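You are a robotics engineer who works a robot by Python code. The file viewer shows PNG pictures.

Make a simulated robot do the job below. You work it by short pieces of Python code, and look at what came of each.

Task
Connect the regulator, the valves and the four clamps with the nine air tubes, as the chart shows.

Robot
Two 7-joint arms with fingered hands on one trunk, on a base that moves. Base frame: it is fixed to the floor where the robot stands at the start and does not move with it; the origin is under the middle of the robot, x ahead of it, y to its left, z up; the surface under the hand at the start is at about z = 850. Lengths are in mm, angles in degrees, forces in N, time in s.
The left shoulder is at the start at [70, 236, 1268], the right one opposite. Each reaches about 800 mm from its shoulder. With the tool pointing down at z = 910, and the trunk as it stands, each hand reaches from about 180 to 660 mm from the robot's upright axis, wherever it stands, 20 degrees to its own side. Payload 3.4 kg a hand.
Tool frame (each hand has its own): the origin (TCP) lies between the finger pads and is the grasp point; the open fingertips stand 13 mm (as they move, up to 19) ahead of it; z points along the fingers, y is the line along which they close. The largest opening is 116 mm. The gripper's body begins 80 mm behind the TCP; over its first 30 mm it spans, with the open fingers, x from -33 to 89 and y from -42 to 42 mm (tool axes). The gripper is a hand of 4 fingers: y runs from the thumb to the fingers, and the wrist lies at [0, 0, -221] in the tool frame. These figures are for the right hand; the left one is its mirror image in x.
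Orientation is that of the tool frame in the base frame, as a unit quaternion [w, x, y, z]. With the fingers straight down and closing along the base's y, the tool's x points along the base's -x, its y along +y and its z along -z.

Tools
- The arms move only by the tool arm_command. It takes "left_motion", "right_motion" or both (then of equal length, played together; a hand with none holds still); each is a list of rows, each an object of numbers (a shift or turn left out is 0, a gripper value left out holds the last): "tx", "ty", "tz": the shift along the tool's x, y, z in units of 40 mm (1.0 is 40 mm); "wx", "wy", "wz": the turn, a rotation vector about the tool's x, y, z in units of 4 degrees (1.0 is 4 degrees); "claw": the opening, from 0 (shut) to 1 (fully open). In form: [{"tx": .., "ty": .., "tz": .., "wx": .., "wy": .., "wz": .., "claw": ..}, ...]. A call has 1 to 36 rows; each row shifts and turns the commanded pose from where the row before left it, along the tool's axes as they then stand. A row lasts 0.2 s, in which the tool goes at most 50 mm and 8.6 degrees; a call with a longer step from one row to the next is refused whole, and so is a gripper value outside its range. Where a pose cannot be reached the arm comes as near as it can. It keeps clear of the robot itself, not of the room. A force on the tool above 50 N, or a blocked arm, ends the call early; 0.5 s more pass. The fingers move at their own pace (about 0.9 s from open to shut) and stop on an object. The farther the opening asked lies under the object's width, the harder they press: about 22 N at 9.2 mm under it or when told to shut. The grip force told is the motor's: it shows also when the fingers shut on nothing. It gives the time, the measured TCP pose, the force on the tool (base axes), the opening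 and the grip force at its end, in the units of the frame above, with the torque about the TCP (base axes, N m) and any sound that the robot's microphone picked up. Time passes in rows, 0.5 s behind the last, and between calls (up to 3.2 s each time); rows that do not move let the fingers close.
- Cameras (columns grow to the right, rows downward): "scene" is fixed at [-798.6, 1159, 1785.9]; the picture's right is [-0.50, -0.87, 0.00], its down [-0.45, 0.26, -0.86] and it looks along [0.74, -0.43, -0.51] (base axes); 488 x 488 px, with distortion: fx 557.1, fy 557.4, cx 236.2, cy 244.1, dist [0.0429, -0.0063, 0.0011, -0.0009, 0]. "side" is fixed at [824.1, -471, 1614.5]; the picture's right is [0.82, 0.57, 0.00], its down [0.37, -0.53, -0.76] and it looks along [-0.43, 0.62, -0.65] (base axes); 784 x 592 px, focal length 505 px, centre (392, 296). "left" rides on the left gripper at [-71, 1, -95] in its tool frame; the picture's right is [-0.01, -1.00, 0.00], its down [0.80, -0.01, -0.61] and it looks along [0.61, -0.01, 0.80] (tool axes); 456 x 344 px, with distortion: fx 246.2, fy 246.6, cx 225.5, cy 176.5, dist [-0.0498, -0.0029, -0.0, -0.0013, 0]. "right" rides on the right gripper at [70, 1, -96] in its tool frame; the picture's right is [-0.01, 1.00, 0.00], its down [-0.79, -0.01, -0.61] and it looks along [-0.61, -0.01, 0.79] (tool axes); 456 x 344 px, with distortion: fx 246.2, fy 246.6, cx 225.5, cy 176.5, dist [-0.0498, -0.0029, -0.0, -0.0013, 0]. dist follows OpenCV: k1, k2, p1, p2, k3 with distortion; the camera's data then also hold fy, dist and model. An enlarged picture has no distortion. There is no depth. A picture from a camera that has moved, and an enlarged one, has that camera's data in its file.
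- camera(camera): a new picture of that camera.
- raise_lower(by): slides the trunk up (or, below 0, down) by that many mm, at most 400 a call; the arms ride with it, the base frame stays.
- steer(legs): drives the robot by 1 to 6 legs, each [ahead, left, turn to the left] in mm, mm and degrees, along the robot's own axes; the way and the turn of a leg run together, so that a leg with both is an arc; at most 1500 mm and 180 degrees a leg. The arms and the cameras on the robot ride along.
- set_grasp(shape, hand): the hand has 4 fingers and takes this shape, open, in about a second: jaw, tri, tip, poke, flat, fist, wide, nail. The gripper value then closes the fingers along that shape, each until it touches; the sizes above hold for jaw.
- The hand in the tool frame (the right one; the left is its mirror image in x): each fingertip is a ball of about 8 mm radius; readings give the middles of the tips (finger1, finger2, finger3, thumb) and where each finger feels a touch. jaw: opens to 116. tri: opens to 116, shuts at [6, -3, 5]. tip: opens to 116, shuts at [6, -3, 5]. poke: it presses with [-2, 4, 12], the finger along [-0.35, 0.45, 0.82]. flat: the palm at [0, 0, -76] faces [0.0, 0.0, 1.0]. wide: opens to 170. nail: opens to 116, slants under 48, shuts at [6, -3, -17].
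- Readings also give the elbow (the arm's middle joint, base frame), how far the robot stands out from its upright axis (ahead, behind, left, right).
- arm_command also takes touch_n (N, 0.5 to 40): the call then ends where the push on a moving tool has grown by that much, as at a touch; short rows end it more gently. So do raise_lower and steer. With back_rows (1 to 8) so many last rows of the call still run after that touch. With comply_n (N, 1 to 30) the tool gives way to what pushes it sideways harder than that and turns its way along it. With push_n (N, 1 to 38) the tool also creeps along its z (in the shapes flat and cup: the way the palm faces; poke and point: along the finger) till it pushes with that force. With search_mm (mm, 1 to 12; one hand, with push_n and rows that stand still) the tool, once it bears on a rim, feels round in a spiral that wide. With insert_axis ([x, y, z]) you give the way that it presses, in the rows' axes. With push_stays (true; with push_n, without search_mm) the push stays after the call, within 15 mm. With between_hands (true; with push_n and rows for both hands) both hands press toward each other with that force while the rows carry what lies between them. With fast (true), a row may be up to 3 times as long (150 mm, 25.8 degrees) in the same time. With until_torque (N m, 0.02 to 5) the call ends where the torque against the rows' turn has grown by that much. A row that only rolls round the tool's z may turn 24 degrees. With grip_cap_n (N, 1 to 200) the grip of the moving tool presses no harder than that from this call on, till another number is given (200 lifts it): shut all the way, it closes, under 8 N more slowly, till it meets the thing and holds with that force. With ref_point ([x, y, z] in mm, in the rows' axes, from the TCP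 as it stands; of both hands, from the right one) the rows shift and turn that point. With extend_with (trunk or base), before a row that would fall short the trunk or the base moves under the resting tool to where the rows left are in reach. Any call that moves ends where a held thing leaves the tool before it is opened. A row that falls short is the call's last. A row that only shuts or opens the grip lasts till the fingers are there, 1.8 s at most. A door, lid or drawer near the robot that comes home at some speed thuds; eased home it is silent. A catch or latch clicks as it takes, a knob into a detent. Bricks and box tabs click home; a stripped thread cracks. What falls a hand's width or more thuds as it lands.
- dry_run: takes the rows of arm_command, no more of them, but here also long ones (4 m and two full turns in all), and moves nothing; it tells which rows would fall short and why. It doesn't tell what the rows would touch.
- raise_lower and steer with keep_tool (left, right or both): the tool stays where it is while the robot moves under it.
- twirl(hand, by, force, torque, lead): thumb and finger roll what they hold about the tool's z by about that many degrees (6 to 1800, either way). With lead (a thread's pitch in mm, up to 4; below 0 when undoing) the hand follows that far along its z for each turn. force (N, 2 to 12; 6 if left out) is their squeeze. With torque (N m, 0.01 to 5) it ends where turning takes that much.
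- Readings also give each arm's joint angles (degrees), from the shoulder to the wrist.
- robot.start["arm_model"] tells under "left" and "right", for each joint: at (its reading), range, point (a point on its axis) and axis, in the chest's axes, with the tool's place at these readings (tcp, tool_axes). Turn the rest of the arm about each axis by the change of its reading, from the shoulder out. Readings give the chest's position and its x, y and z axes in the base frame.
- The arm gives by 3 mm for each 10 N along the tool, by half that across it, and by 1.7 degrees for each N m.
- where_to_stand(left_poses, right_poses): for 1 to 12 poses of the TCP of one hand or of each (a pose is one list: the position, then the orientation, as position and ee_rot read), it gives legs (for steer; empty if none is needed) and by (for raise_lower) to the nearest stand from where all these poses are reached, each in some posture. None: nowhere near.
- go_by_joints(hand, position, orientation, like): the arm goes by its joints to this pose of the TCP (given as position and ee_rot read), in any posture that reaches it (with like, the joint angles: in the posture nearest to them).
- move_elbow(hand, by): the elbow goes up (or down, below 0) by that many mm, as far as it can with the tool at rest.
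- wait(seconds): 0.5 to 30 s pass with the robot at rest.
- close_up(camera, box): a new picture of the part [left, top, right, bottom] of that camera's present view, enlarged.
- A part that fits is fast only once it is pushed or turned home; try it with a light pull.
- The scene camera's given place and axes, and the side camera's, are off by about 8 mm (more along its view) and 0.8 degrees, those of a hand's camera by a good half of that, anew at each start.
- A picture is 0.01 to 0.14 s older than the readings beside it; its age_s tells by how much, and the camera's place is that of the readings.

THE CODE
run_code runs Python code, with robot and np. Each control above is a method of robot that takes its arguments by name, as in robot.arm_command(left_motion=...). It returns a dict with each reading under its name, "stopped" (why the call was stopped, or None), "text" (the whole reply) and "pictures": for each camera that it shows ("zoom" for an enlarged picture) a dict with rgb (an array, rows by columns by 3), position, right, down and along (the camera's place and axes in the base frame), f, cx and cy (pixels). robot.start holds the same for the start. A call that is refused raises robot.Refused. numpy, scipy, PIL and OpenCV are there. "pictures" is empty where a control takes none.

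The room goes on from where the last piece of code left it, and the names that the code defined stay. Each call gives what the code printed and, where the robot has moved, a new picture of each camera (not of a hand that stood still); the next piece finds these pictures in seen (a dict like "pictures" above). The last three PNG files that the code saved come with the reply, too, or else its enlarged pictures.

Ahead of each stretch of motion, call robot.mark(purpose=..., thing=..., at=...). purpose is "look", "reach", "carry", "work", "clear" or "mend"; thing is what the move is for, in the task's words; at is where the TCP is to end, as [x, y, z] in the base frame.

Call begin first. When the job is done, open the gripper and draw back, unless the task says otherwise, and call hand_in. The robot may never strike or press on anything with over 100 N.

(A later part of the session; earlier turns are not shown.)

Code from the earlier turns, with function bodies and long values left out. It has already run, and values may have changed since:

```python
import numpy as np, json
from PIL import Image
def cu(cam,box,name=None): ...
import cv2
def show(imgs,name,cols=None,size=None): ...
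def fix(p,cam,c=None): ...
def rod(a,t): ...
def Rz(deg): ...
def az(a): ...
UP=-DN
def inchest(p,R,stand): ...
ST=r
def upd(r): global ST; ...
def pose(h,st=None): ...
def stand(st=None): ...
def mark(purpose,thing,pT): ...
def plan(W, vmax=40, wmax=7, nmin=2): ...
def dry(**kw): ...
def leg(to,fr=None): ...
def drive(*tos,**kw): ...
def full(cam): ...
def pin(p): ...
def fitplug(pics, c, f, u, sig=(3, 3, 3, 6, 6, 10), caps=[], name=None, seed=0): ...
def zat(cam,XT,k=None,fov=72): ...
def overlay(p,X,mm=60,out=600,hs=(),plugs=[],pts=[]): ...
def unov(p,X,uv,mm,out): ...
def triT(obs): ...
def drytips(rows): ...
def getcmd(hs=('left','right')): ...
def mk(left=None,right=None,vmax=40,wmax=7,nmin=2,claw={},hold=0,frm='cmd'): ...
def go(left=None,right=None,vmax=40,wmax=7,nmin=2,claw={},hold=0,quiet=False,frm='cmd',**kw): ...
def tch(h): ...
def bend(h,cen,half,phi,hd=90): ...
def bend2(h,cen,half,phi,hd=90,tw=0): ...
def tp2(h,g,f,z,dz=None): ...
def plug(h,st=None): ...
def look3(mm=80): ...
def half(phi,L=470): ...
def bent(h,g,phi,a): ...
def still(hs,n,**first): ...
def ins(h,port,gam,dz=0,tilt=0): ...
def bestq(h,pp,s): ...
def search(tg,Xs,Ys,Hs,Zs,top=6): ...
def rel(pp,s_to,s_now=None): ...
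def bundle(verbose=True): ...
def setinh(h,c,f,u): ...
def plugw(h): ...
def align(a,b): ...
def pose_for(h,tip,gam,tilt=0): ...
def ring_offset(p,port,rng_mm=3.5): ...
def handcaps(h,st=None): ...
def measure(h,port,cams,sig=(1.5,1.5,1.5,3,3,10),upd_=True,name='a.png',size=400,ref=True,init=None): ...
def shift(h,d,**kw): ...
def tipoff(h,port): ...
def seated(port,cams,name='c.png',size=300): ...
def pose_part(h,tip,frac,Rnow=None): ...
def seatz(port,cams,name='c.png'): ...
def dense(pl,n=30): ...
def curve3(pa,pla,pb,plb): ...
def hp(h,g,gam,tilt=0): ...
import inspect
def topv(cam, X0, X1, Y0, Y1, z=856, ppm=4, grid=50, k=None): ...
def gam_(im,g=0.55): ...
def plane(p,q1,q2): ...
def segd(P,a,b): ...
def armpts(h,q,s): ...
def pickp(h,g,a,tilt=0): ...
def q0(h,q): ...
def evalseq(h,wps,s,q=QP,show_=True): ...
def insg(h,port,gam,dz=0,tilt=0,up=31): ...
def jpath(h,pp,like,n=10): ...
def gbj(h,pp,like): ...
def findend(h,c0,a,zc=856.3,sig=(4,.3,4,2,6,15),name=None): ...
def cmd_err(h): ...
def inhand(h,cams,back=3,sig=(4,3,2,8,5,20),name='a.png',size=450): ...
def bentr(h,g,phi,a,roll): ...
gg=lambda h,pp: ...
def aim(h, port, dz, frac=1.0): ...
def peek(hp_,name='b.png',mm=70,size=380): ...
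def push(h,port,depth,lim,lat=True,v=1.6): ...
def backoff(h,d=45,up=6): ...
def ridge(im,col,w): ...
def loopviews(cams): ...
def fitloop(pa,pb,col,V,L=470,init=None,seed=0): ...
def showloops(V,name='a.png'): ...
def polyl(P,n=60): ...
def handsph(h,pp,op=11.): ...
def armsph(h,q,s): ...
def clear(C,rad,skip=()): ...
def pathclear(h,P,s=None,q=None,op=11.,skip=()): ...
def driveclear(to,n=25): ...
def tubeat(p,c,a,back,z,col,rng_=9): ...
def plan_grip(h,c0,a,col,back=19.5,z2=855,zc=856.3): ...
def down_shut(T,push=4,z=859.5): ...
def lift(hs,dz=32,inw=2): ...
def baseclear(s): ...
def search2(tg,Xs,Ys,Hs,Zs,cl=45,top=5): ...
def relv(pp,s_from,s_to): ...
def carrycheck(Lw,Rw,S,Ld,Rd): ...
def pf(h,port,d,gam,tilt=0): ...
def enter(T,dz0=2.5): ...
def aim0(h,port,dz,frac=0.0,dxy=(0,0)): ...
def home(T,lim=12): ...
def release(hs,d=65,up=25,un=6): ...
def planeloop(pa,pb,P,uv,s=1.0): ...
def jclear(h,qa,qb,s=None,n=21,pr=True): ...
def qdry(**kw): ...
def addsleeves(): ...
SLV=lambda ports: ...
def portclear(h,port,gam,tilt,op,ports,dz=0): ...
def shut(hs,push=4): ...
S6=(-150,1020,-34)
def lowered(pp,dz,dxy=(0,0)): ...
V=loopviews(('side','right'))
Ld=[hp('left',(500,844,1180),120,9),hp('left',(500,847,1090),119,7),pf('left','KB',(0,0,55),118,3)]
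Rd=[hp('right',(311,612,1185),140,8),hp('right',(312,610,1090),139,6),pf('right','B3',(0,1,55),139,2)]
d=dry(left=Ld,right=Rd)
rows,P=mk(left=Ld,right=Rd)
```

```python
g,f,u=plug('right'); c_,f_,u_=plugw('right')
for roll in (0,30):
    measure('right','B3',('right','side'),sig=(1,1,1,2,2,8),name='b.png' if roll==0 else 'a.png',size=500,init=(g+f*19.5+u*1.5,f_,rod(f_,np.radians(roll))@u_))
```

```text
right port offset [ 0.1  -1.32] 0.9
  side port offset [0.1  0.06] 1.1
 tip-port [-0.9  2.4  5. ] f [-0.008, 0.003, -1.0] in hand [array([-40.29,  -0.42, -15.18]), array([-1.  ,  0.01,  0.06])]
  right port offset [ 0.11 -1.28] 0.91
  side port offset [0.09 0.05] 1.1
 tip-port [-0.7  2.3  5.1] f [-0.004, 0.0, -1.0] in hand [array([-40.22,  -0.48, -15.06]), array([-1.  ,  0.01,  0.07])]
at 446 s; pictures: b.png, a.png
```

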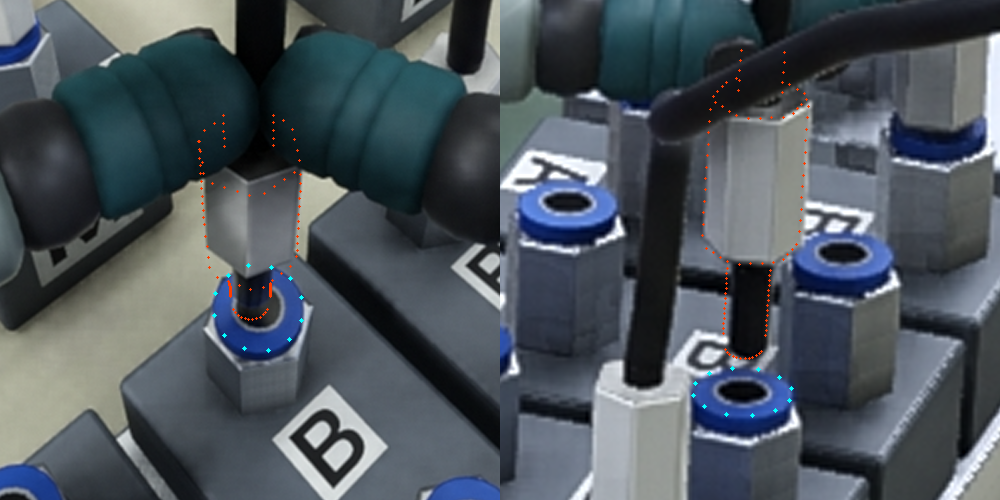

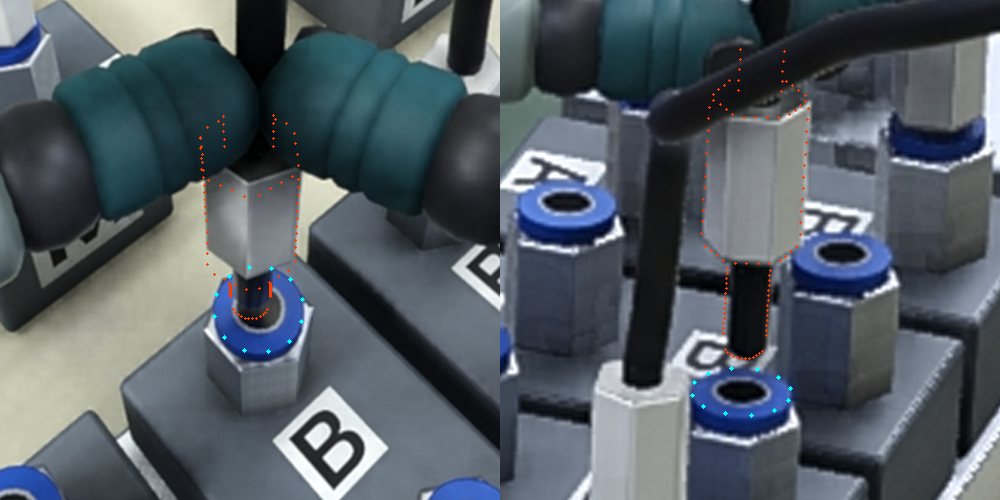

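```python
src=inspect.getsource(measure).replace("caps=handcaps('left')+handcaps('right')","caps=handcaps('left')+handcaps('right')\n    for p in pics:\n        if p['cam'] in('left','right'):\n            o=pin(p)[1]; caps.append((o+(PORT[port]-o)*0.25,5.5*0.25))"); exec(src)
measure('right','B3',('right','side'),sig=(1.2,1.2,1.2,2,2,12),name='b.png',size=500,init=(c_+[.65,-1.9,1.05],f_,u_))
measure('left','KB',('left','side'),sig=(1,1,1,2,2,8),name='a.png',size=500)
```

```text
right port offset [ 0.11 -1.33] 0.89
  side port offset [0.1  0.05] 1.1
 tip-port [-0.3  1.6  5.4] f [0.008, -0.019, -1.0] in hand [array([-39.91,  -0.44, -14.96]), array([-1.  ,  0.01,  0.09])]
  left port offset [-0.62  0.93] 0.96
  side port offset [0.25 0.1 ] 1.07
 tip-port [-0.7 -1.1  9.2] f [-0.009, 0.023, -1.0] in hand [array([ 38.23,   0.38, -13.46]), array([1.  , 0.02, 0.01])]
at 446 s; pictures: b.png, a.png
```

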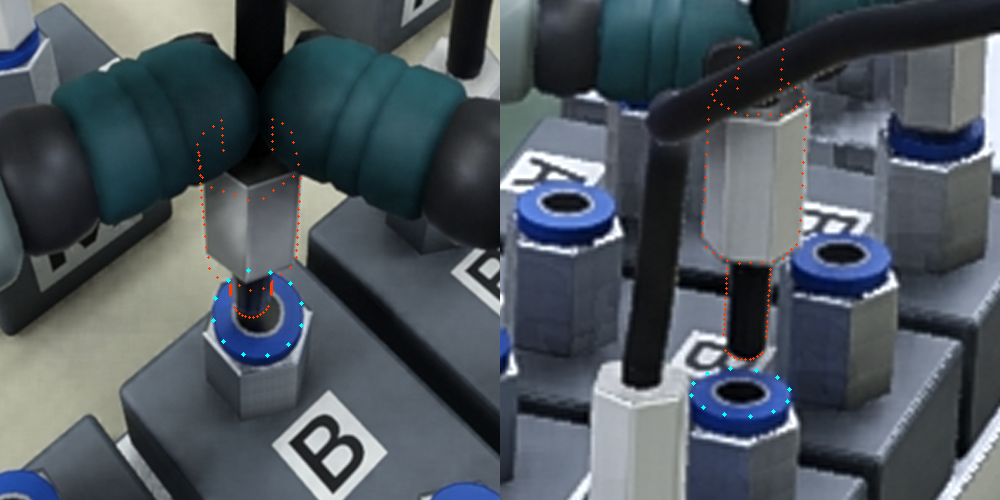

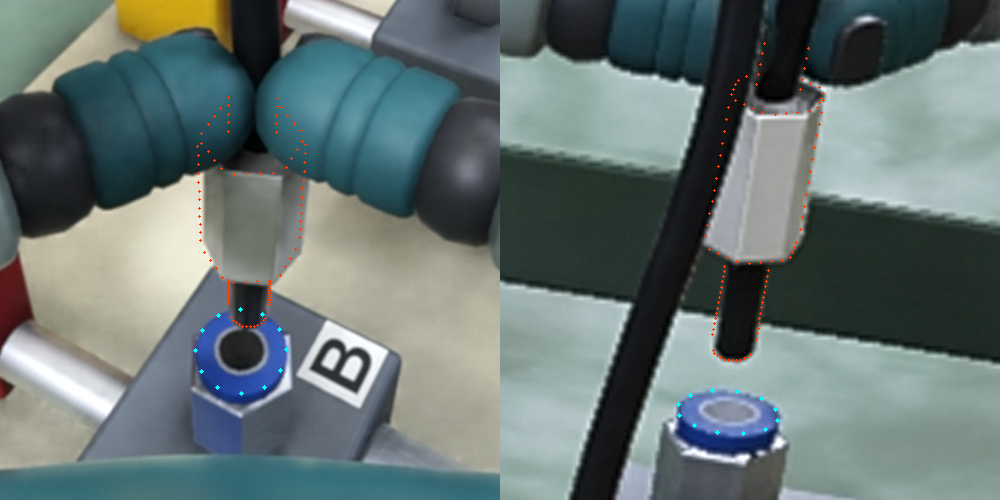

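```python
c2,f2,u2=plugw('right'); setinh('right',c2+[0.5,-1.5,0.8],f2,u2)
def enter(T,dz=-3.5):
    C=getcmd(list(T)); W={}
    for h,p in T.items():
        t=tipoff(h,p); e=(C[h][0]-pose(h)[0])*0.5; d=np.array([-t[0]-e[0],-t[1]-e[1],0]); W[h]=[(C[h][0]+d+[0,0,2.5-t[2]],C[h][1]),(C[h][0]+d+[0,0,dz-t[2]],C[h][1])]
    r=go(**W,vmax=2,touch_n=3.5); print({h:tipoff(h,p) for h,p in T.items()}); return r
mark('work','black air tube into valve 3 port B and clamp K port B',aim('right','B3',-15)[0])
r=enter({'left':'KB','right':'B3'})
peek([('left','KB',('left','side')),('right','B3',('right','side'))])
```

```text
t 448.4 stand [-144.8 1009.2  -34.  1344. ] stopped: None ['left_touch: [-, [21.6, 2.2, -16.0], [22.1, -2.2, -15.7], -]', 'right_touch: [-, [-22.7, 0.7, -14.8], [-21.9, -2.1, -15.3], -]']
  left g [499.  847.8 972.2] f [-0.028, 0.027, -0.999] u [ 0.47 -0.88 -0.04] F [-1.6 -0.8  3.1] T [ 0.08 -0.03  0.05] w 0.0 22.3 q [ 42.  45. -82.  67.  66.  34.  91.]
  right g [311.3 608.3 969.7] f [-0.051, 0.05, -0.997] u [ 0.75 -0.65 -0.07] F [0.3 1.7 2.2] T [-0.05  0.05 -0.06] w 0.0 22.0 q [ 29.  12. -65.  69. 117.  59.  16.]
{'left': array([-0.8, -0. , -2.2]), 'right': array([-1.2, -0.1, -2.7])}
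at 448 s; pictures: scene, right, left, side, b.png
```

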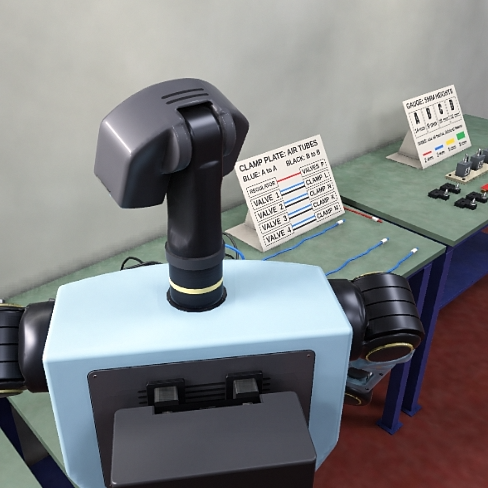

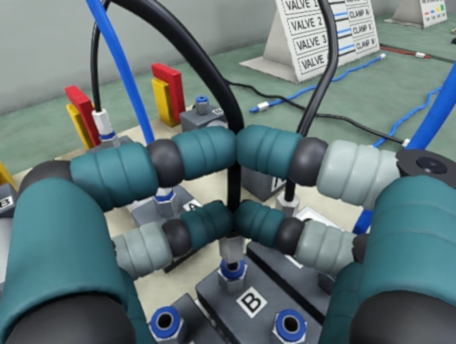

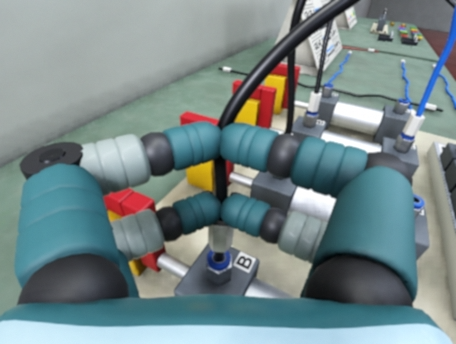

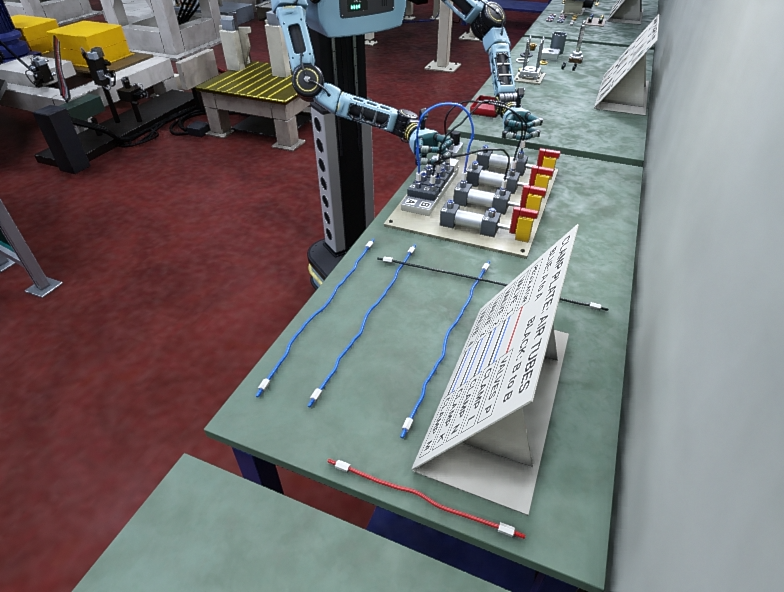

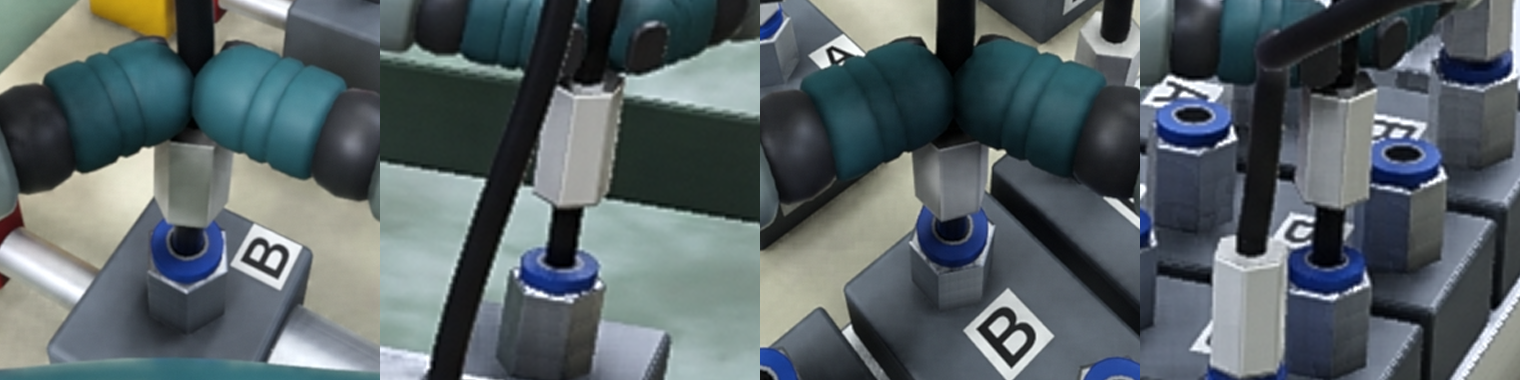

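```python
r=home({'left':14.5,'right':14.5},15); print(tipoff('left','KB'),tipoff('right','B3'))
if 'snap, snap' in r['text'] and not r['stopped']:
    r=home({'left':5.5,'right':5.5}); print(tipoff('left','KB'),tipoff('right','B3'))
peek([('left','KB',('left','side')),('right','B3',('right','side'))])
```

```text
t 451.5 stand [-144.8 1009.2  -34.  1343.2] stopped: None ['left_touch: [-, [22.6, 2.7, -14.6], [23.7, -2.2, -15.4], -]', 'right_touch: [-, [-22.6, 1.7, -14.7], [-23.0, -2.6, -15.8], -]', 'heard: snap, snap']
  left g [499.1 847.3 959.3] f [-0.029, 0.025, -0.999] u [ 0.47 -0.88 -0.04] F [ 0.9 -0.2  7.4] T [0.12 0.03 0.01] w 0.0 21.8 q [ 42.  42. -83.  63.  65.  36.  93.]
  right g [310.1 607.5 956.1] f [-0.052, 0.05, -0.997] u [ 0.75 -0.65 -0.07] F [-0.3 -0.   6.7] T [ 0.04  0.11 -0.01] w 0.0 21.9 q [ 29.  10. -66.  65. 115.  58.  19.]
[ -0.8  -0.5 -15.1] [ -2.5  -0.8 -16.4]
t 453.3 stand [-144.8 1009.2  -34.  1343.2] stopped: None ['left_touch: [-, [23.0, 4.6, -16.9], [22.1, -3.2, -15.1], -]', 'right_touch: [-, [-23.1, 4.6, -14.8], [-22.0, -4.0, -13.4], -]']
  left g [499.5 847.7 958.3] f [-0.026, 0.022, -0.999] u [ 0.47 -0.88 -0.03] F [-1.1 -0.2 14.5] T [ 0.21  0.06 -0.01] w 0.0 22.2 q [ 42.  42. -83.  61.  64.  37.  94.]
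  right g [310.8 608.6 953.2] f [-0.051, 0.053, -0.997] u [ 0.75 -0.65 -0.07] F [-0.5 -0.1 16.2] T [0.09 0.21 0.02] w 0.0 5.3 q [ 29.  10. -66.  64. 115.  58.  20.]
[ -0.2  -0.3 -16.1] [ -1.6   0.4 -19.3]
at 453 s; pictures: scene, right, left, side, b.png
```

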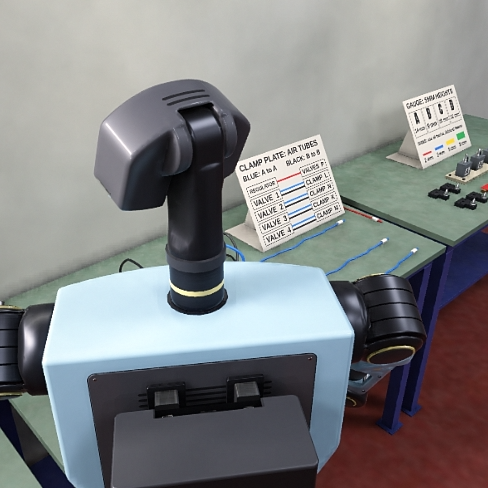

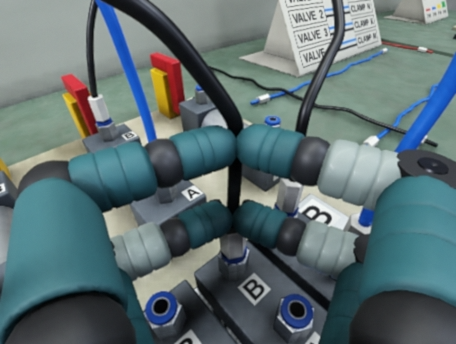

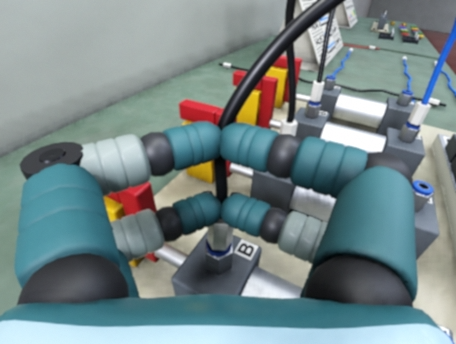

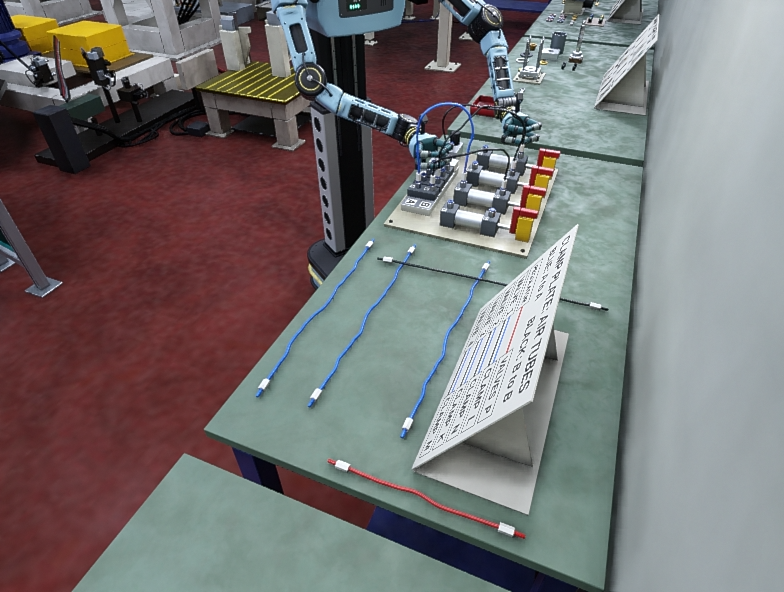

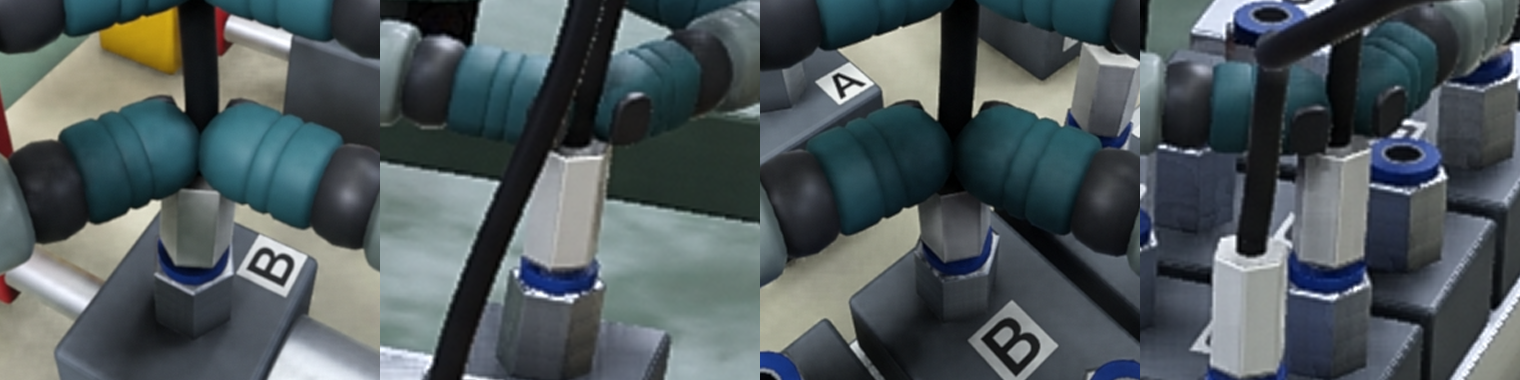

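```python
mark('clear','black air tube',backoff('right',65,25)[0])
C=getcmd(); up=np.array([0,0,6.])
Rw=[(C['right'][0]+up+az(139)*13+[0,0,3],C['right'][1]),(C['right'][0]+up+az(139)*13+az(175)*35+[0,0,12],C['right'][1]),(C['right'][0]+up+az(139)*13+az(175)*75+[0,0,25],C['right'][1])]
Lw=[lowered(backoff('left',15,3),6),lowered(backoff('left',40,12),6),lowered(backoff('left',65,28),6)]
pathclear('right',plan({'right':[C['right']]+Rw},5,5)['right'],op=7)
go(left=[(C['left'][0]+up,C['left'][1])],right=[(C['right'][0]+up,C['right'][1])],vmax=4,quiet=True)
upd(robot.arm_command(**still(['left','right'],1,claw=0.13)))
r=go(left=Lw,right=Rw,vmax=16)
full('side');full('scene');full('left');full('right')
show(seatz('KB',('side',))+seatz('B3',('side',))+seatz('B1',('side',))+seatz('LB',('side',)),'b.png')
a=cu('side',[380,70,580,221],'a.png')
```

```text
right hand (3, 'B1LB', [313.0, 697.0, 964.0], 5, 6) arm (116, 'B1LB', [312.0, 697.0, 987.0], 13, 0) q [  4.  16. -46.  92. 104.  52.   5.]
t 458.3 stand [-144.8 1009.2  -34.  1338. ] stopped: None []
  left g [468.9 904.6 984.2] f [-0.033, 0.025, -0.999] u [ 0.47 -0.88 -0.04] F [-0.8  0.5 -0.3] T [0.02 0.01 0.02] w 15.4 0.1 q [ 35.  58. -78.  84.  70.  35.  85.]
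  right g [227.1 622.  978.4] f [-0.052, 0.051, -0.997] u [ 0.76 -0.65 -0.07] F [-0.2 -0.4 -0.3] T [ 0.    0.02 -0.04] w 16.1 0.1 q [ 19.  27. -67.  94. 118.  67.  11.]
KB seated centre [ 0.3 -0.1 12.8] [ 0.03 -0.02 -1.  ]
B3 seated centre [ 0.3  0.1 12.6] [-0.04  0.05 -1.  ]
B1 seated centre [-0.1 -0.1 12.4] [-0.02  0.05 -1.  ]
LB seated centre [ 0.4 -0.  12.4] [ 0.01  0.03 -1.  ]
at 458 s; pictures: scene, right, left, side, b.png, a.png
```

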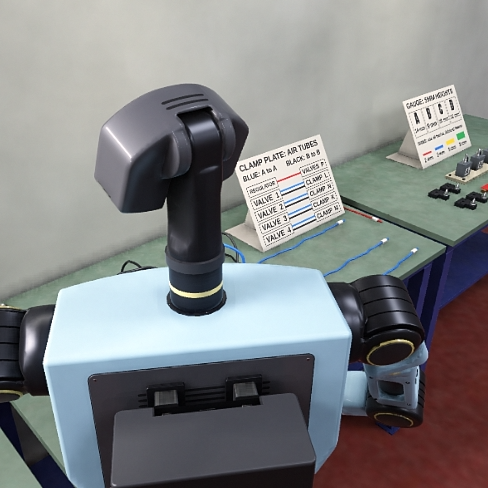

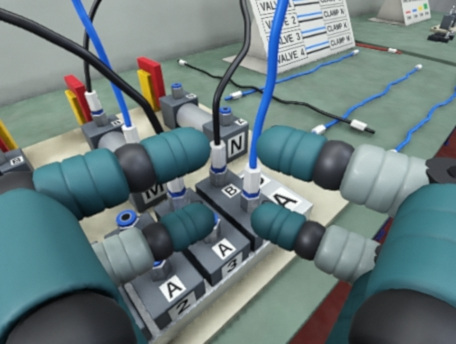

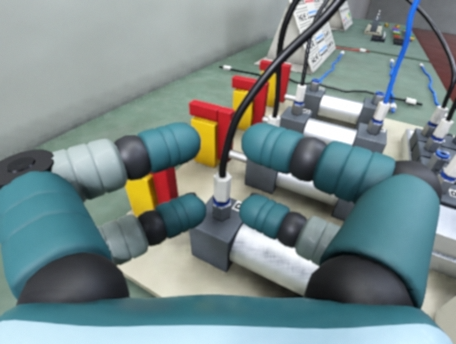

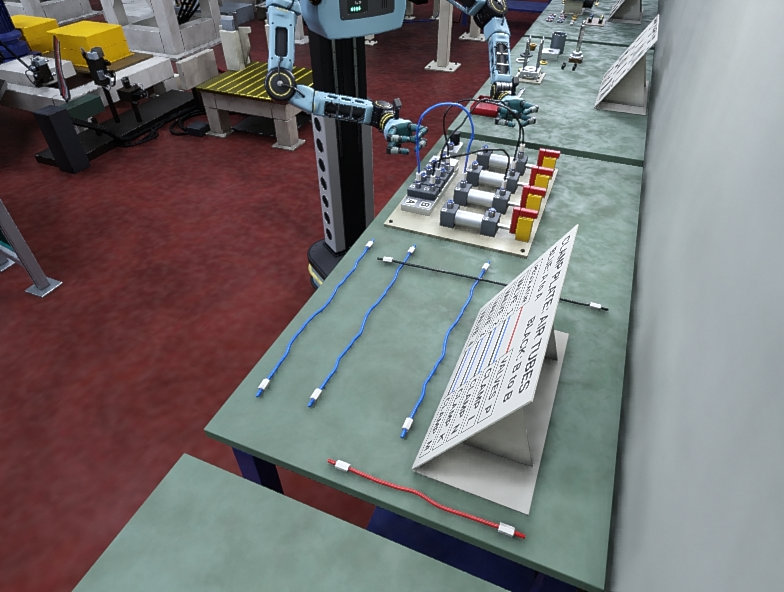

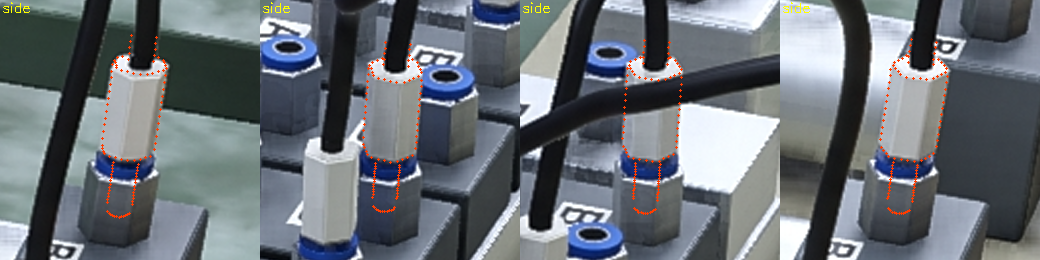

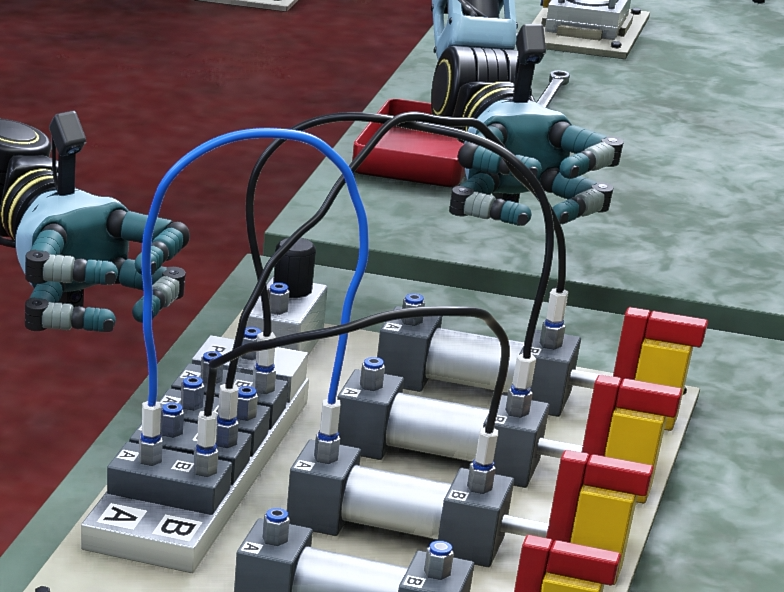

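```python
Pa=fix(a,'side')
planeloop('B1','LB',Pa,[(256,270),(250,210),(268,155),(315,124),(380,117),(460,135),(520,170),(547,215),(542,290)])
planeloop('B3','KB',Pa,[(238,335),(258,275),(310,228),(350,172),(400,120),(470,122),(525,165),(556,215)])
S7=(-10,140,40)
Lt=rel(pickp('left',(225,380,1010),172),S7); Rt=rel(pickp('right',(570,320,1000),4),S7); print(Lt[0],Rt[0])
Ltail=[rel(pickp('left',(322,271,861),182),S7),rel(pickp('left',(280,290,930),178),S7),rel(pickp('left',(165,400,960),163),S7)]
Rtail=[rel(pickp('right',(600,305,857),-5),S7)]
for g,gam,t in [((380,930,1030),120,25),((380,930,1040),135,35),((360,930,1040),110,40),((360,920,1040),150,30)]:
    for g2,ph,a2,ro in [((260,890,1030),35,105,15),((260,890,1030),45,110,0),((260,890,1030),30,110,35)]:
        Lw=[hp('left',g,gam,t),bentr('left',g2,ph,a2,ro),Lt]; print('L',g,gam,t,ph,a2,ro,qdry(left=Lw+Ltail))
for g,gam,t in [((185,620,995),150,25),((185,610,1000),170,25),((185,610,1000),185,20),((185,600,1000),160,40)]:
    for g2,ph,a2,ro in [((170,540,1000),40,240,-30),((170,540,1000),45,250,0),((170,540,1000),35,260,-45)]:
        Rw=[hp('right',g,gam,t),bentr('right',g2,ph,a2,ro),Rt]; print('R',g,gam,t,ph,a2,ro,qdry(right=Rw+Rtail))
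```

```text
B1 LB len 474 [[302.0, 696.0, 995.0], [296.0, 695.0, 1058.0], [334.0, 701.0, 1106.0], [396.0, 711.0, 1115.0], [457.0, 720.0, 1099.0], [501.0, 727.0, 1054.0], [503.0, 728.0, 990.0]]
B3 KB len 490 [[317.0, 613.0, 997.0], [341.0, 644.0, 1045.0], [371.0, 682.0, 1090.0], [406.0, 727.0, 1116.0], [444.0, 776.0, 1089.0], [475.0, 815.0, 1047.0], [497.0, 843.0, 992.0]]
[153.32 830.54 994.5 ] [181.53 519.03 984.5 ]
L (380, 930, 1030) 120 25 35 105 15  15: the arm would meet the other arm; short by 14.0 mm and 1.0 degree
L (380, 930, 1030) 120 25 45 110 0  15: the arm would meet the other arm; short by 14.0 mm and 1.0 degree
L (380, 930, 1030) 120 25 30 110 35  19: the arm would meet the other arm; short by 24.0 mm and 1.0 degree
L (380, 930, 1040) 135 35 35 105 15  17: the arm would meet the other arm; short by 19.0 mm and 1.0 degree
L (380, 930, 1040) 135 35 45 110 0  18: the arm would meet the other arm; short by 22.0 mm and 1.0 degree
L (380, 930, 1040) 135 35 30 110 35  19: the arm would meet the other arm; short by 15.0 mm and 1.0 degree
L (360, 930, 1040) 110 40 35 105 15  16: the arm would meet the other arm; short by 19.0 mm and 1.0 degree
L (360, 930, 1040) 110 40 45 110 0  17: the arm would meet the other arm; short by 23.0 mm and 1.0 degree
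L (360, 930, 1040) 110 40 30 110 35  20: the arm would meet the other arm; short by 15.0 mm and 1.0 degree
L (360, 920, 1040) 150 30 35 105 15  20: the arm would meet the other arm; short by 23.0 mm and 1.0 degree
L (360, 920, 1040) 150 30 45 110 0  21: the arm would meet the other arm; short by 21.0 mm and 1.0 degree
L (360, 920, 1040) 150 30 30 110 35  21: the arm would meet the other arm; short by 20.0 mm and 1.0 degree
R (185, 620, 995) 150 25 40 240 -30 ok
R (185, 620, 995) 150 25 45 250 0 ok
R (185, 620, 995) 150 25 35 260 -45 ok
R (185, 610, 1000) 170 25 40 240 -30 ok
R (185, 610, 1000) 170 25 45 250 0 ok
R (185, 610, 1000) 170 25 35 260 -45 ok
R (185, 610, 1000) 185 20 40 240 -30 ok
R (185, 610, 1000) 185 20 45 250 0 ok
R (185, 610, 1000) 185 20 35 260 -45 ok
R (185, 600, 1000) 160 40 40 240 -30  6: joint 5 at its end (1 is at the shoulder); short by 5.0 mm and 7.0
R (185, 600, 1000) 160 40 45 250 0  6: joint 5 at its end (1 is at the shoulder); short by 5.0 mm and 7.0
R (185, 600, 1000) 160 40 35 260 -45  6: joint 5 at its end (1 is at the shoulder); short by 5.0 mm and 7.0
at 458 s; pictures: scene, side
```

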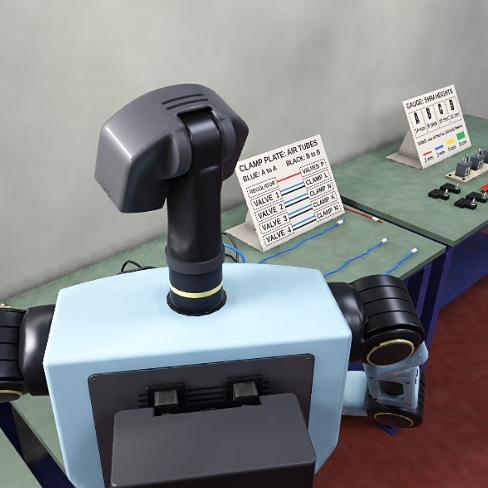

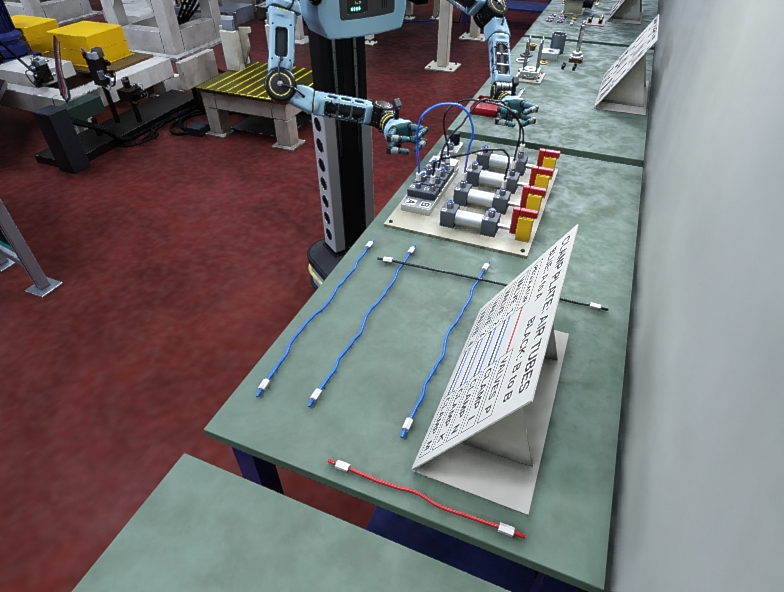

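```python
def drivecheck(S,W,Q):
    s0=stand(); L=leg(S,s0); a=np.radians(L[2]); bc=1e9
    for h in W:
        pc=inchest(*W[h],s0); best=(1e9,); tr_=[]
        for t in np.linspace(0,1,31):
            at=a*t; Vm=np.array([[np.sin(at),-(1-np.cos(at))],[1-np.cos(at),np.sin(at)]])/a if abs(a)>1e-4 else np.eye(2)*t
            dd=Rz(s0[2])[:2,:2]@Vm@np.array(L[:2]); s=(s0[0]+dd[0],s0[1]+dd[1],s0[2]+L[2]*t,s0[3]); bc=min(bc,baseclear(s))
            pp=(Rz(s[2])@pc[0]+[s[0],s[1],s[3]],Rz(s[2])@pc[1]); tr_.append(pp[0][:2].round().tolist())
            for c in (clear(*handsph(h,pp)),clear(*armsph(h,Q[h],s))):
                if c[0]<best[0]: best=c+(round(float(t),2),)
        print(' drive',h,best,tr_[::5])
    print(' base',bc)
Rw=[hp('right',(180,612,1000),168,24),bentr('right',(160,540,1000),42,245,-15),Rt]
for g,gam,t in [((380,930,1030),120,25),((380,930,1040),135,35)]:
    Lw=[hp('left',g,gam,t),bentr('left',(260,895,1030),35,105,15),Lt]
    print(qdry(left=Lw+Ltail+[Ltail[-1]],right=Rw+[Rt]*3+Rtail))
Lw=[hp('left',(380,930,1030),120,25),bentr('left',(260,895,1030),35,105,15),Lt]
rows,P=mk(left=Lw,right=Rw); Q={h:pathclear(h,P[h]) for h in P}; drivecheck(S7,{'left':Lt,'right':Rt},Q)
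```

```text
ok
ok
left hand (58, 'B3KB', [499.0, 845.0, 985.0], 18, 0) arm (227, 'B3KB', [499.0, 845.0, 985.0], 13, 0) q [ 138.  -23. -147.  125.   73.  -10. -172.]
right hand (22, 'A4MA', [268.0, 553.0, 1035.0], 32, 25) arm (94, 'A4MA', [283.0, 555.0, 1119.0], 13, 27) q [ 77.  37. -93.  74.  83. -76. -16.]
 drive left (52, 'A4MA', [268.0, 551.0, 1045.0], 14, 0.73) [[153.0, 831.0], [126.0, 753.0], [115.0, 671.0], [123.0, 589.0], [147.0, 510.0], [188.0, 439.0], [244.0, 377.0]]
 drive right (18, 'A4MA', [268.0, 554.0, 1024.0], 32, 0.03) [[182.0, 519.0], [220.0, 455.0], [271.0, 400.0], [333.0, 357.0], [402.0, 329.0], [476.0, 316.0], [551.0, 319.0]]
 base 64
at 458 s; pictures: scene, side
```

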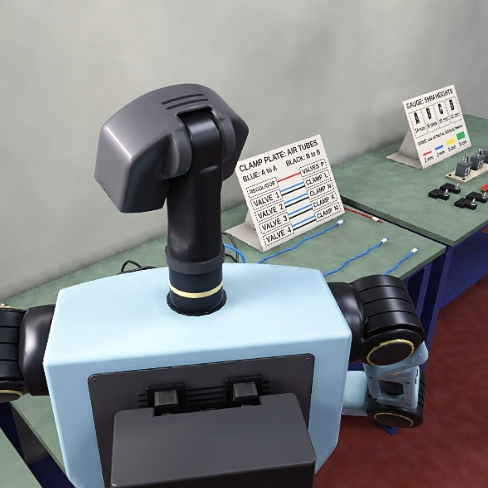

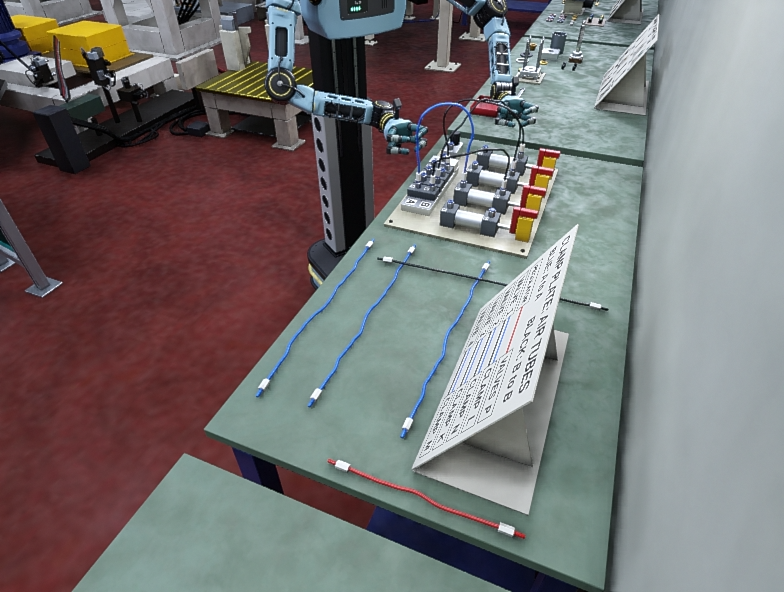

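```python
Rt=rel(pickp('right',(552,300,1000),4),S7); Rw=[hp('right',(178,612,1000),168,24),bentr('right',(152,540,1000),42,245,-15),Rt]
print(qdry(left=Lw+Ltail+[Ltail[-1]],right=Rw+[Rt]*3+Rtail),qdry(left=Lw,right=Rw))
mark('reach','black air tube (lying crosswise)',pickp('left',(322,271,861),182)[0])
r=go(left=Lw,right=Rw,vmax=42,claw={'left':0.16,'right':0.2})
print(qdry(left=Ltail+[Ltail[-1]],right=[Rt]*3+Rtail)); drivecheck(S7,{h:pose(h) for h in ('left','right')},{h:np.array(ST[h+'_joint angles']) for h in ('left','right')})
```

```text
ok ok
t 466.3 stand [-144.8 1009.2  -34.  1337.5] stopped: None []
  left g [ 150.8  849.8 1009.9] f [-0.138, 0.99, 0.001] u [-0.  0. -1.] F [0.2 0.4 0.4] T [0.02 0.06 0.02] w 18.2 0.0 q [  40.   19.  -66.  112.   46. -108.  118.]
  right g [ 162.8  513.3 1000.4] f [0.344, -0.939, -0.003] u [-0.  0. -1.] F [0.5 0.8 1.1] T [ 0.02 -0.    0.03] w 23.9 0.0 q [  97.   38. -124.   85.   99.  -61.  -12.]
ok
 drive left (53, 'A4MA', [268.0, 551.0, 1045.0], 14, 0.73) [[153.0, 831.0], [126.0, 753.0], [115.0, 671.0], [123.0, 589.0], [147.0, 510.0], [188.0, 439.0], [243.0, 378.0]]
 drive right (37, 'A4MA', [268.0, 553.0, 1035.0], 32, 0.1) [[156.0, 531.0], [193.0, 461.0], [243.0, 400.0], [305.0, 352.0], [376.0, 317.0], [453.0, 299.0], [532.0, 298.0]]
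 base 64
at 466 s; pictures: scene, right, left, side
```

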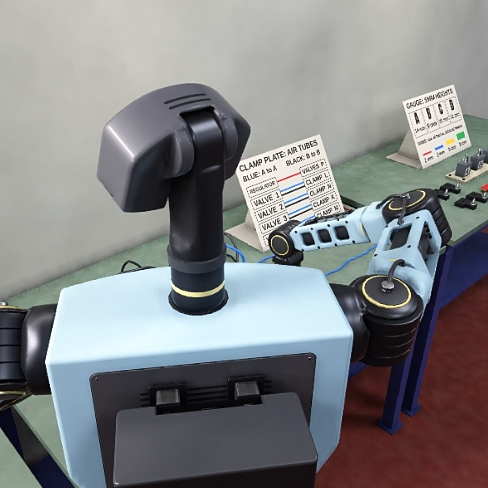

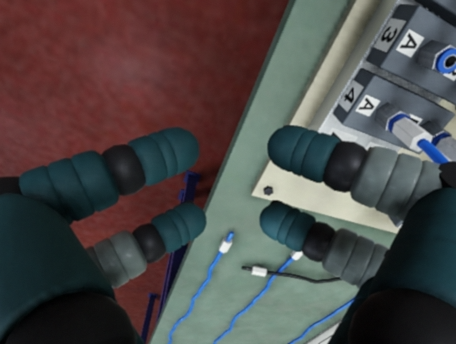

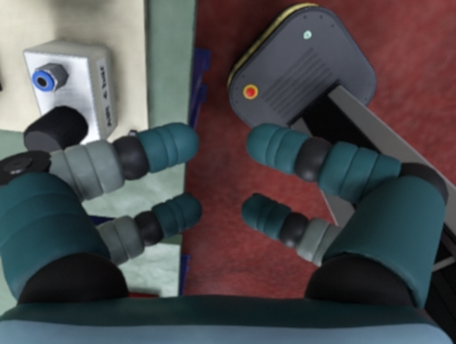

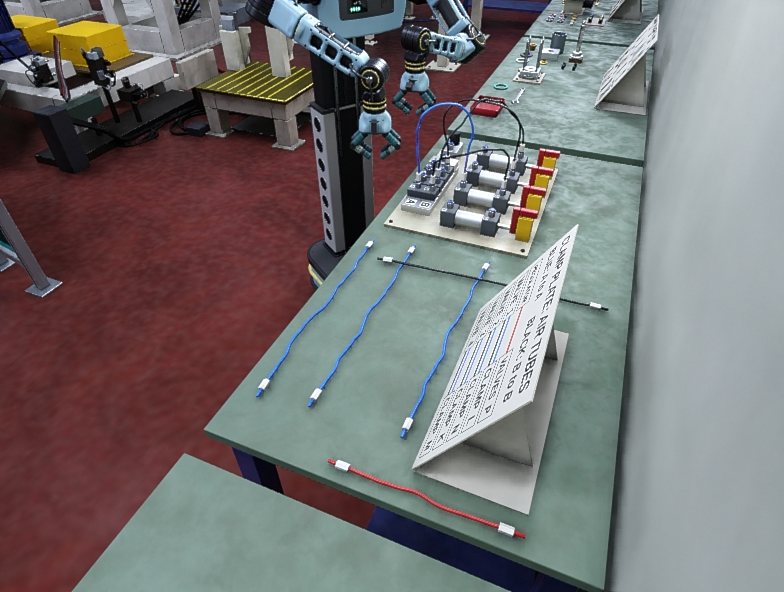

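```python
r=drive(S7); full('side');full('scene');full('left')
c0=np.array([301,272,861.]); ps=[p for p in (zat(c,c0+[25,0,0],fov=130) for c in ('side','scene')) if p]
cc,ff,uu,ti=fitplug(ps,c0,az(183),UP,sig=(3,3,3,5,4,15),caps=handcaps('left')); cc,ff,uu,ti=fitplug(ps,cc,ff,uu,sig=(1,1,1,2,2,8),caps=handcaps('left')); print(cc.round(1),ff.round(3))
show([overlay(p,cc+[30,0,0],130,650,plugs=[(cc,ff,uu)]) for p in ps],'a.png')
Image.fromarray(topv('side',200,860,180,420,z=854,ppm=1.5)).save('b.png')
```

```text
t 471.8 stand [  -9.4  145.3   40.5 1338.1] stopped: None ['cut short: leg 1']
  left g [ 222.9  389.1 1010.6] f [-0.992, 0.129, 0.0] u [-0. -0. -1.] F [ 0.8 -0.5 -0.2] T [ 0.02  0.05 -0.01] w 18.2 0.0 q [  40.   19.  -65.  112.   46. -108.  118.]
  right g [ 551.5  313.  1000. ] f [0.997, 0.082, 0.0] u [ 0.  0. -1.] F [ 0.5 -0.3 -0.8] T [ 0.02 -0.05 -0.02] w 23.9 0.0 q [  97.   38. -124.   85.   99.  -61.  -12.]
[300.4 272.1 858.8] [-0.99 -0.09 -0.06]
at 472 s; pictures: scene, right, left, side, a.png, b.png
```

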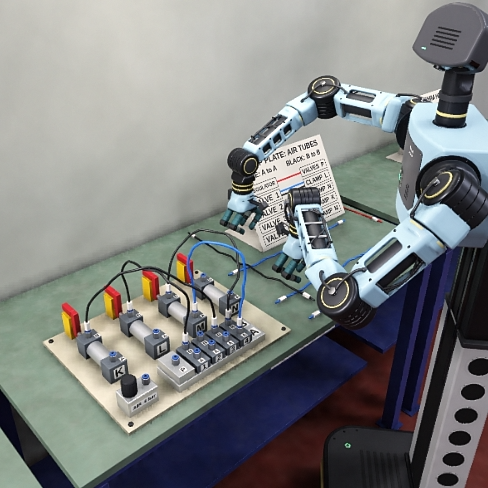

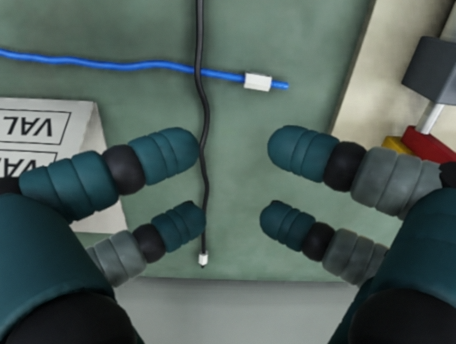

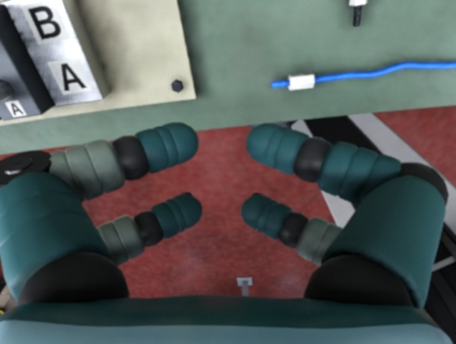

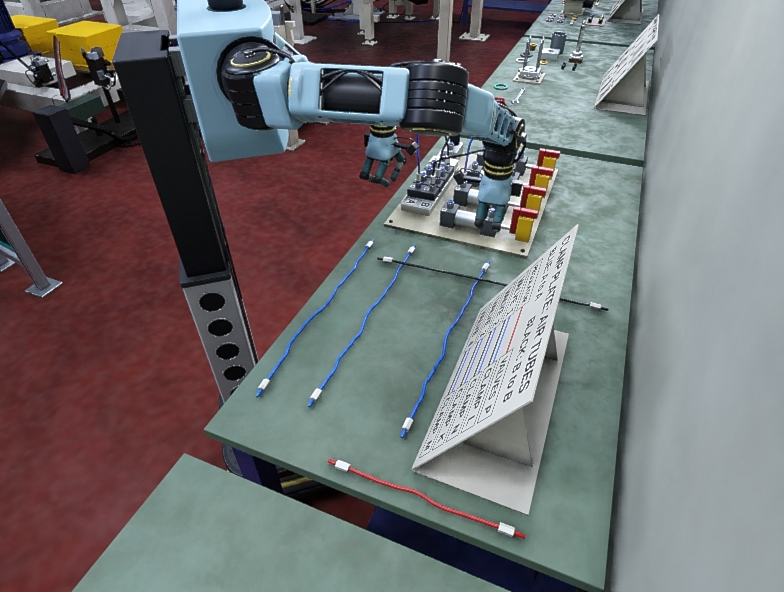

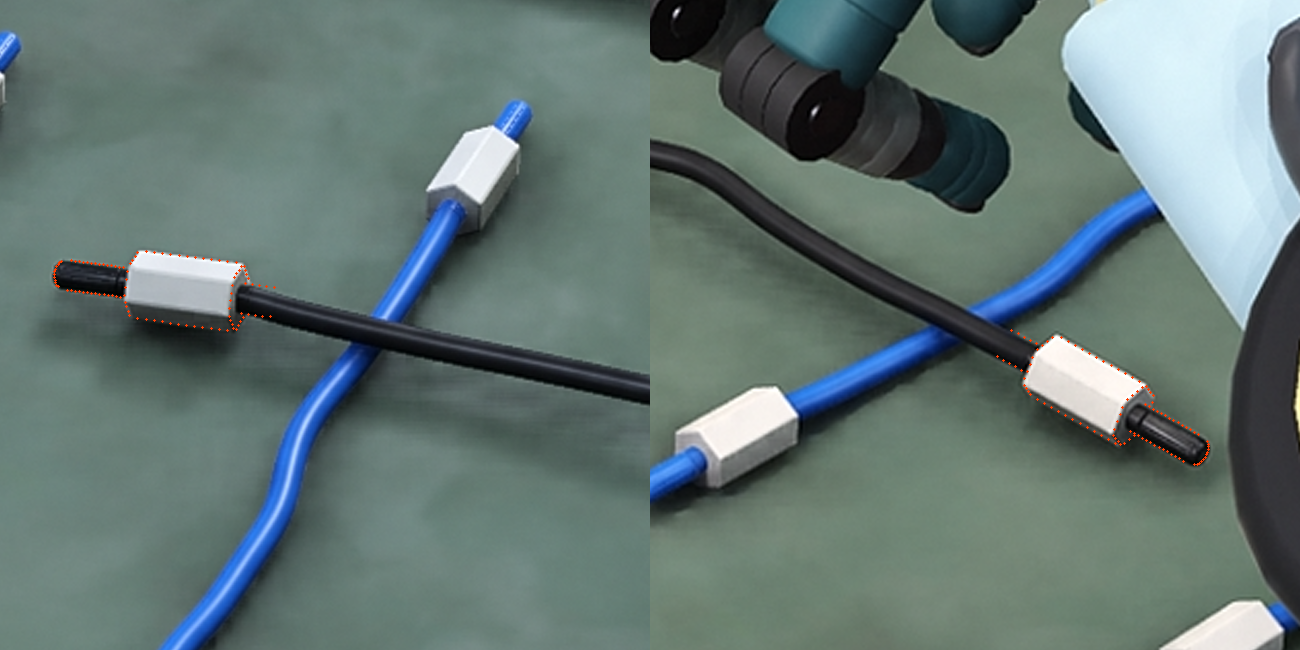

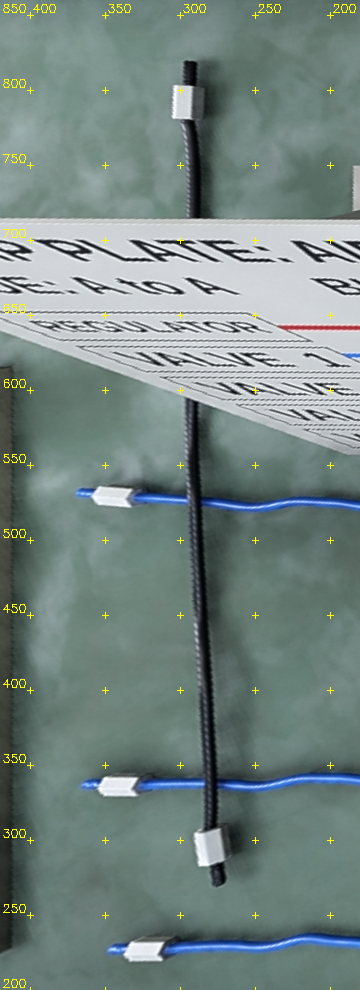

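```python
print(r['text'][:1500].split('right_elbow')[-1]); print([k for k in r.keys()])
def tube3(ps,c,a,back,col,rng_=7):
    n=az(a+90); t=np.linspace(-rng_,rng_,57); P0=c-az(a)*back; G=P0+t[:,None,None]*n+t[None,:,None]*UP; S=np.ones(G.shape[:2])
    for p in ps:
        pr,o,R=pin(p); w=6*p['f']/np.linalg.norm(c-o); m=ridge(p['rgb'],col,w*1.4); m=cv2.morphologyEx(m,cv2.MORPH_CLOSE,np.ones((int(w/2)|1,)*2)); m=cv2.GaussianBlur(m,(0,0),w*.35); uv=pr(G).astype(np.float32); S*=cv2.remap(m,uv[...,0],uv[...,1],cv2.INTER_LINEAR)
    k=S>0.75*S.max(); return (G[k]*S[k][:,None]).sum(0)/S[k].sum()
pts=[tube3(ps,cc,184,b_,'black') for b_ in (19.5,28,48,57.5,80)]; print(np.round(pts,1))
show([overlay(p,cc+[30,0,0],130,650,pts=pts) for p in ps],'a.png')
```

```text
: [447.9, 150.4, 1350.4]
trunk travel left (down, up): [-845.0, 95.0]
robot x, y, heading: [-41.6, 139.5, 53.4]
stands out: [585.0, 263.0, 365.0, 464.0]
chest position: [-39.4, 143.6, 1338.1]
chest axes: [[0.5979, 0.8016, -0.0024], [-0.8016, 0.5979, 0.0], [0.0015, 0.0019, 1.0]]
cut short: leg 1
['stopped', 'text', 'time', 'left_position', 'left_ee_rot', 'left_ft_force', 'left_torque', 'left_grip_width', 'left_grip_force', 'left_shape', 'left_fingertips', 'left_joint angles', 'left_elbow', 'right_position', 'right_ee_rot', 'right_ft_force', 'right_torque', 'right_grip_width', 'right_grip_force', 'right_shape', 'right_fingertips', 'right_joint angles', 'right_elbow', 'trunk travel left (down, up)', 'robot x, y, heading', 'stands out', 'chest position', 'chest axes', 'cut short', 'pictures']
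[[319.9 272.6 859. ]
 [328.3 274.3 857.6]
 [348.4 274.3 857.9]
 [357.9 274.7 857.8]
 [380.4 275.2 858.7]]
at 472 s; pictures: a.png
```

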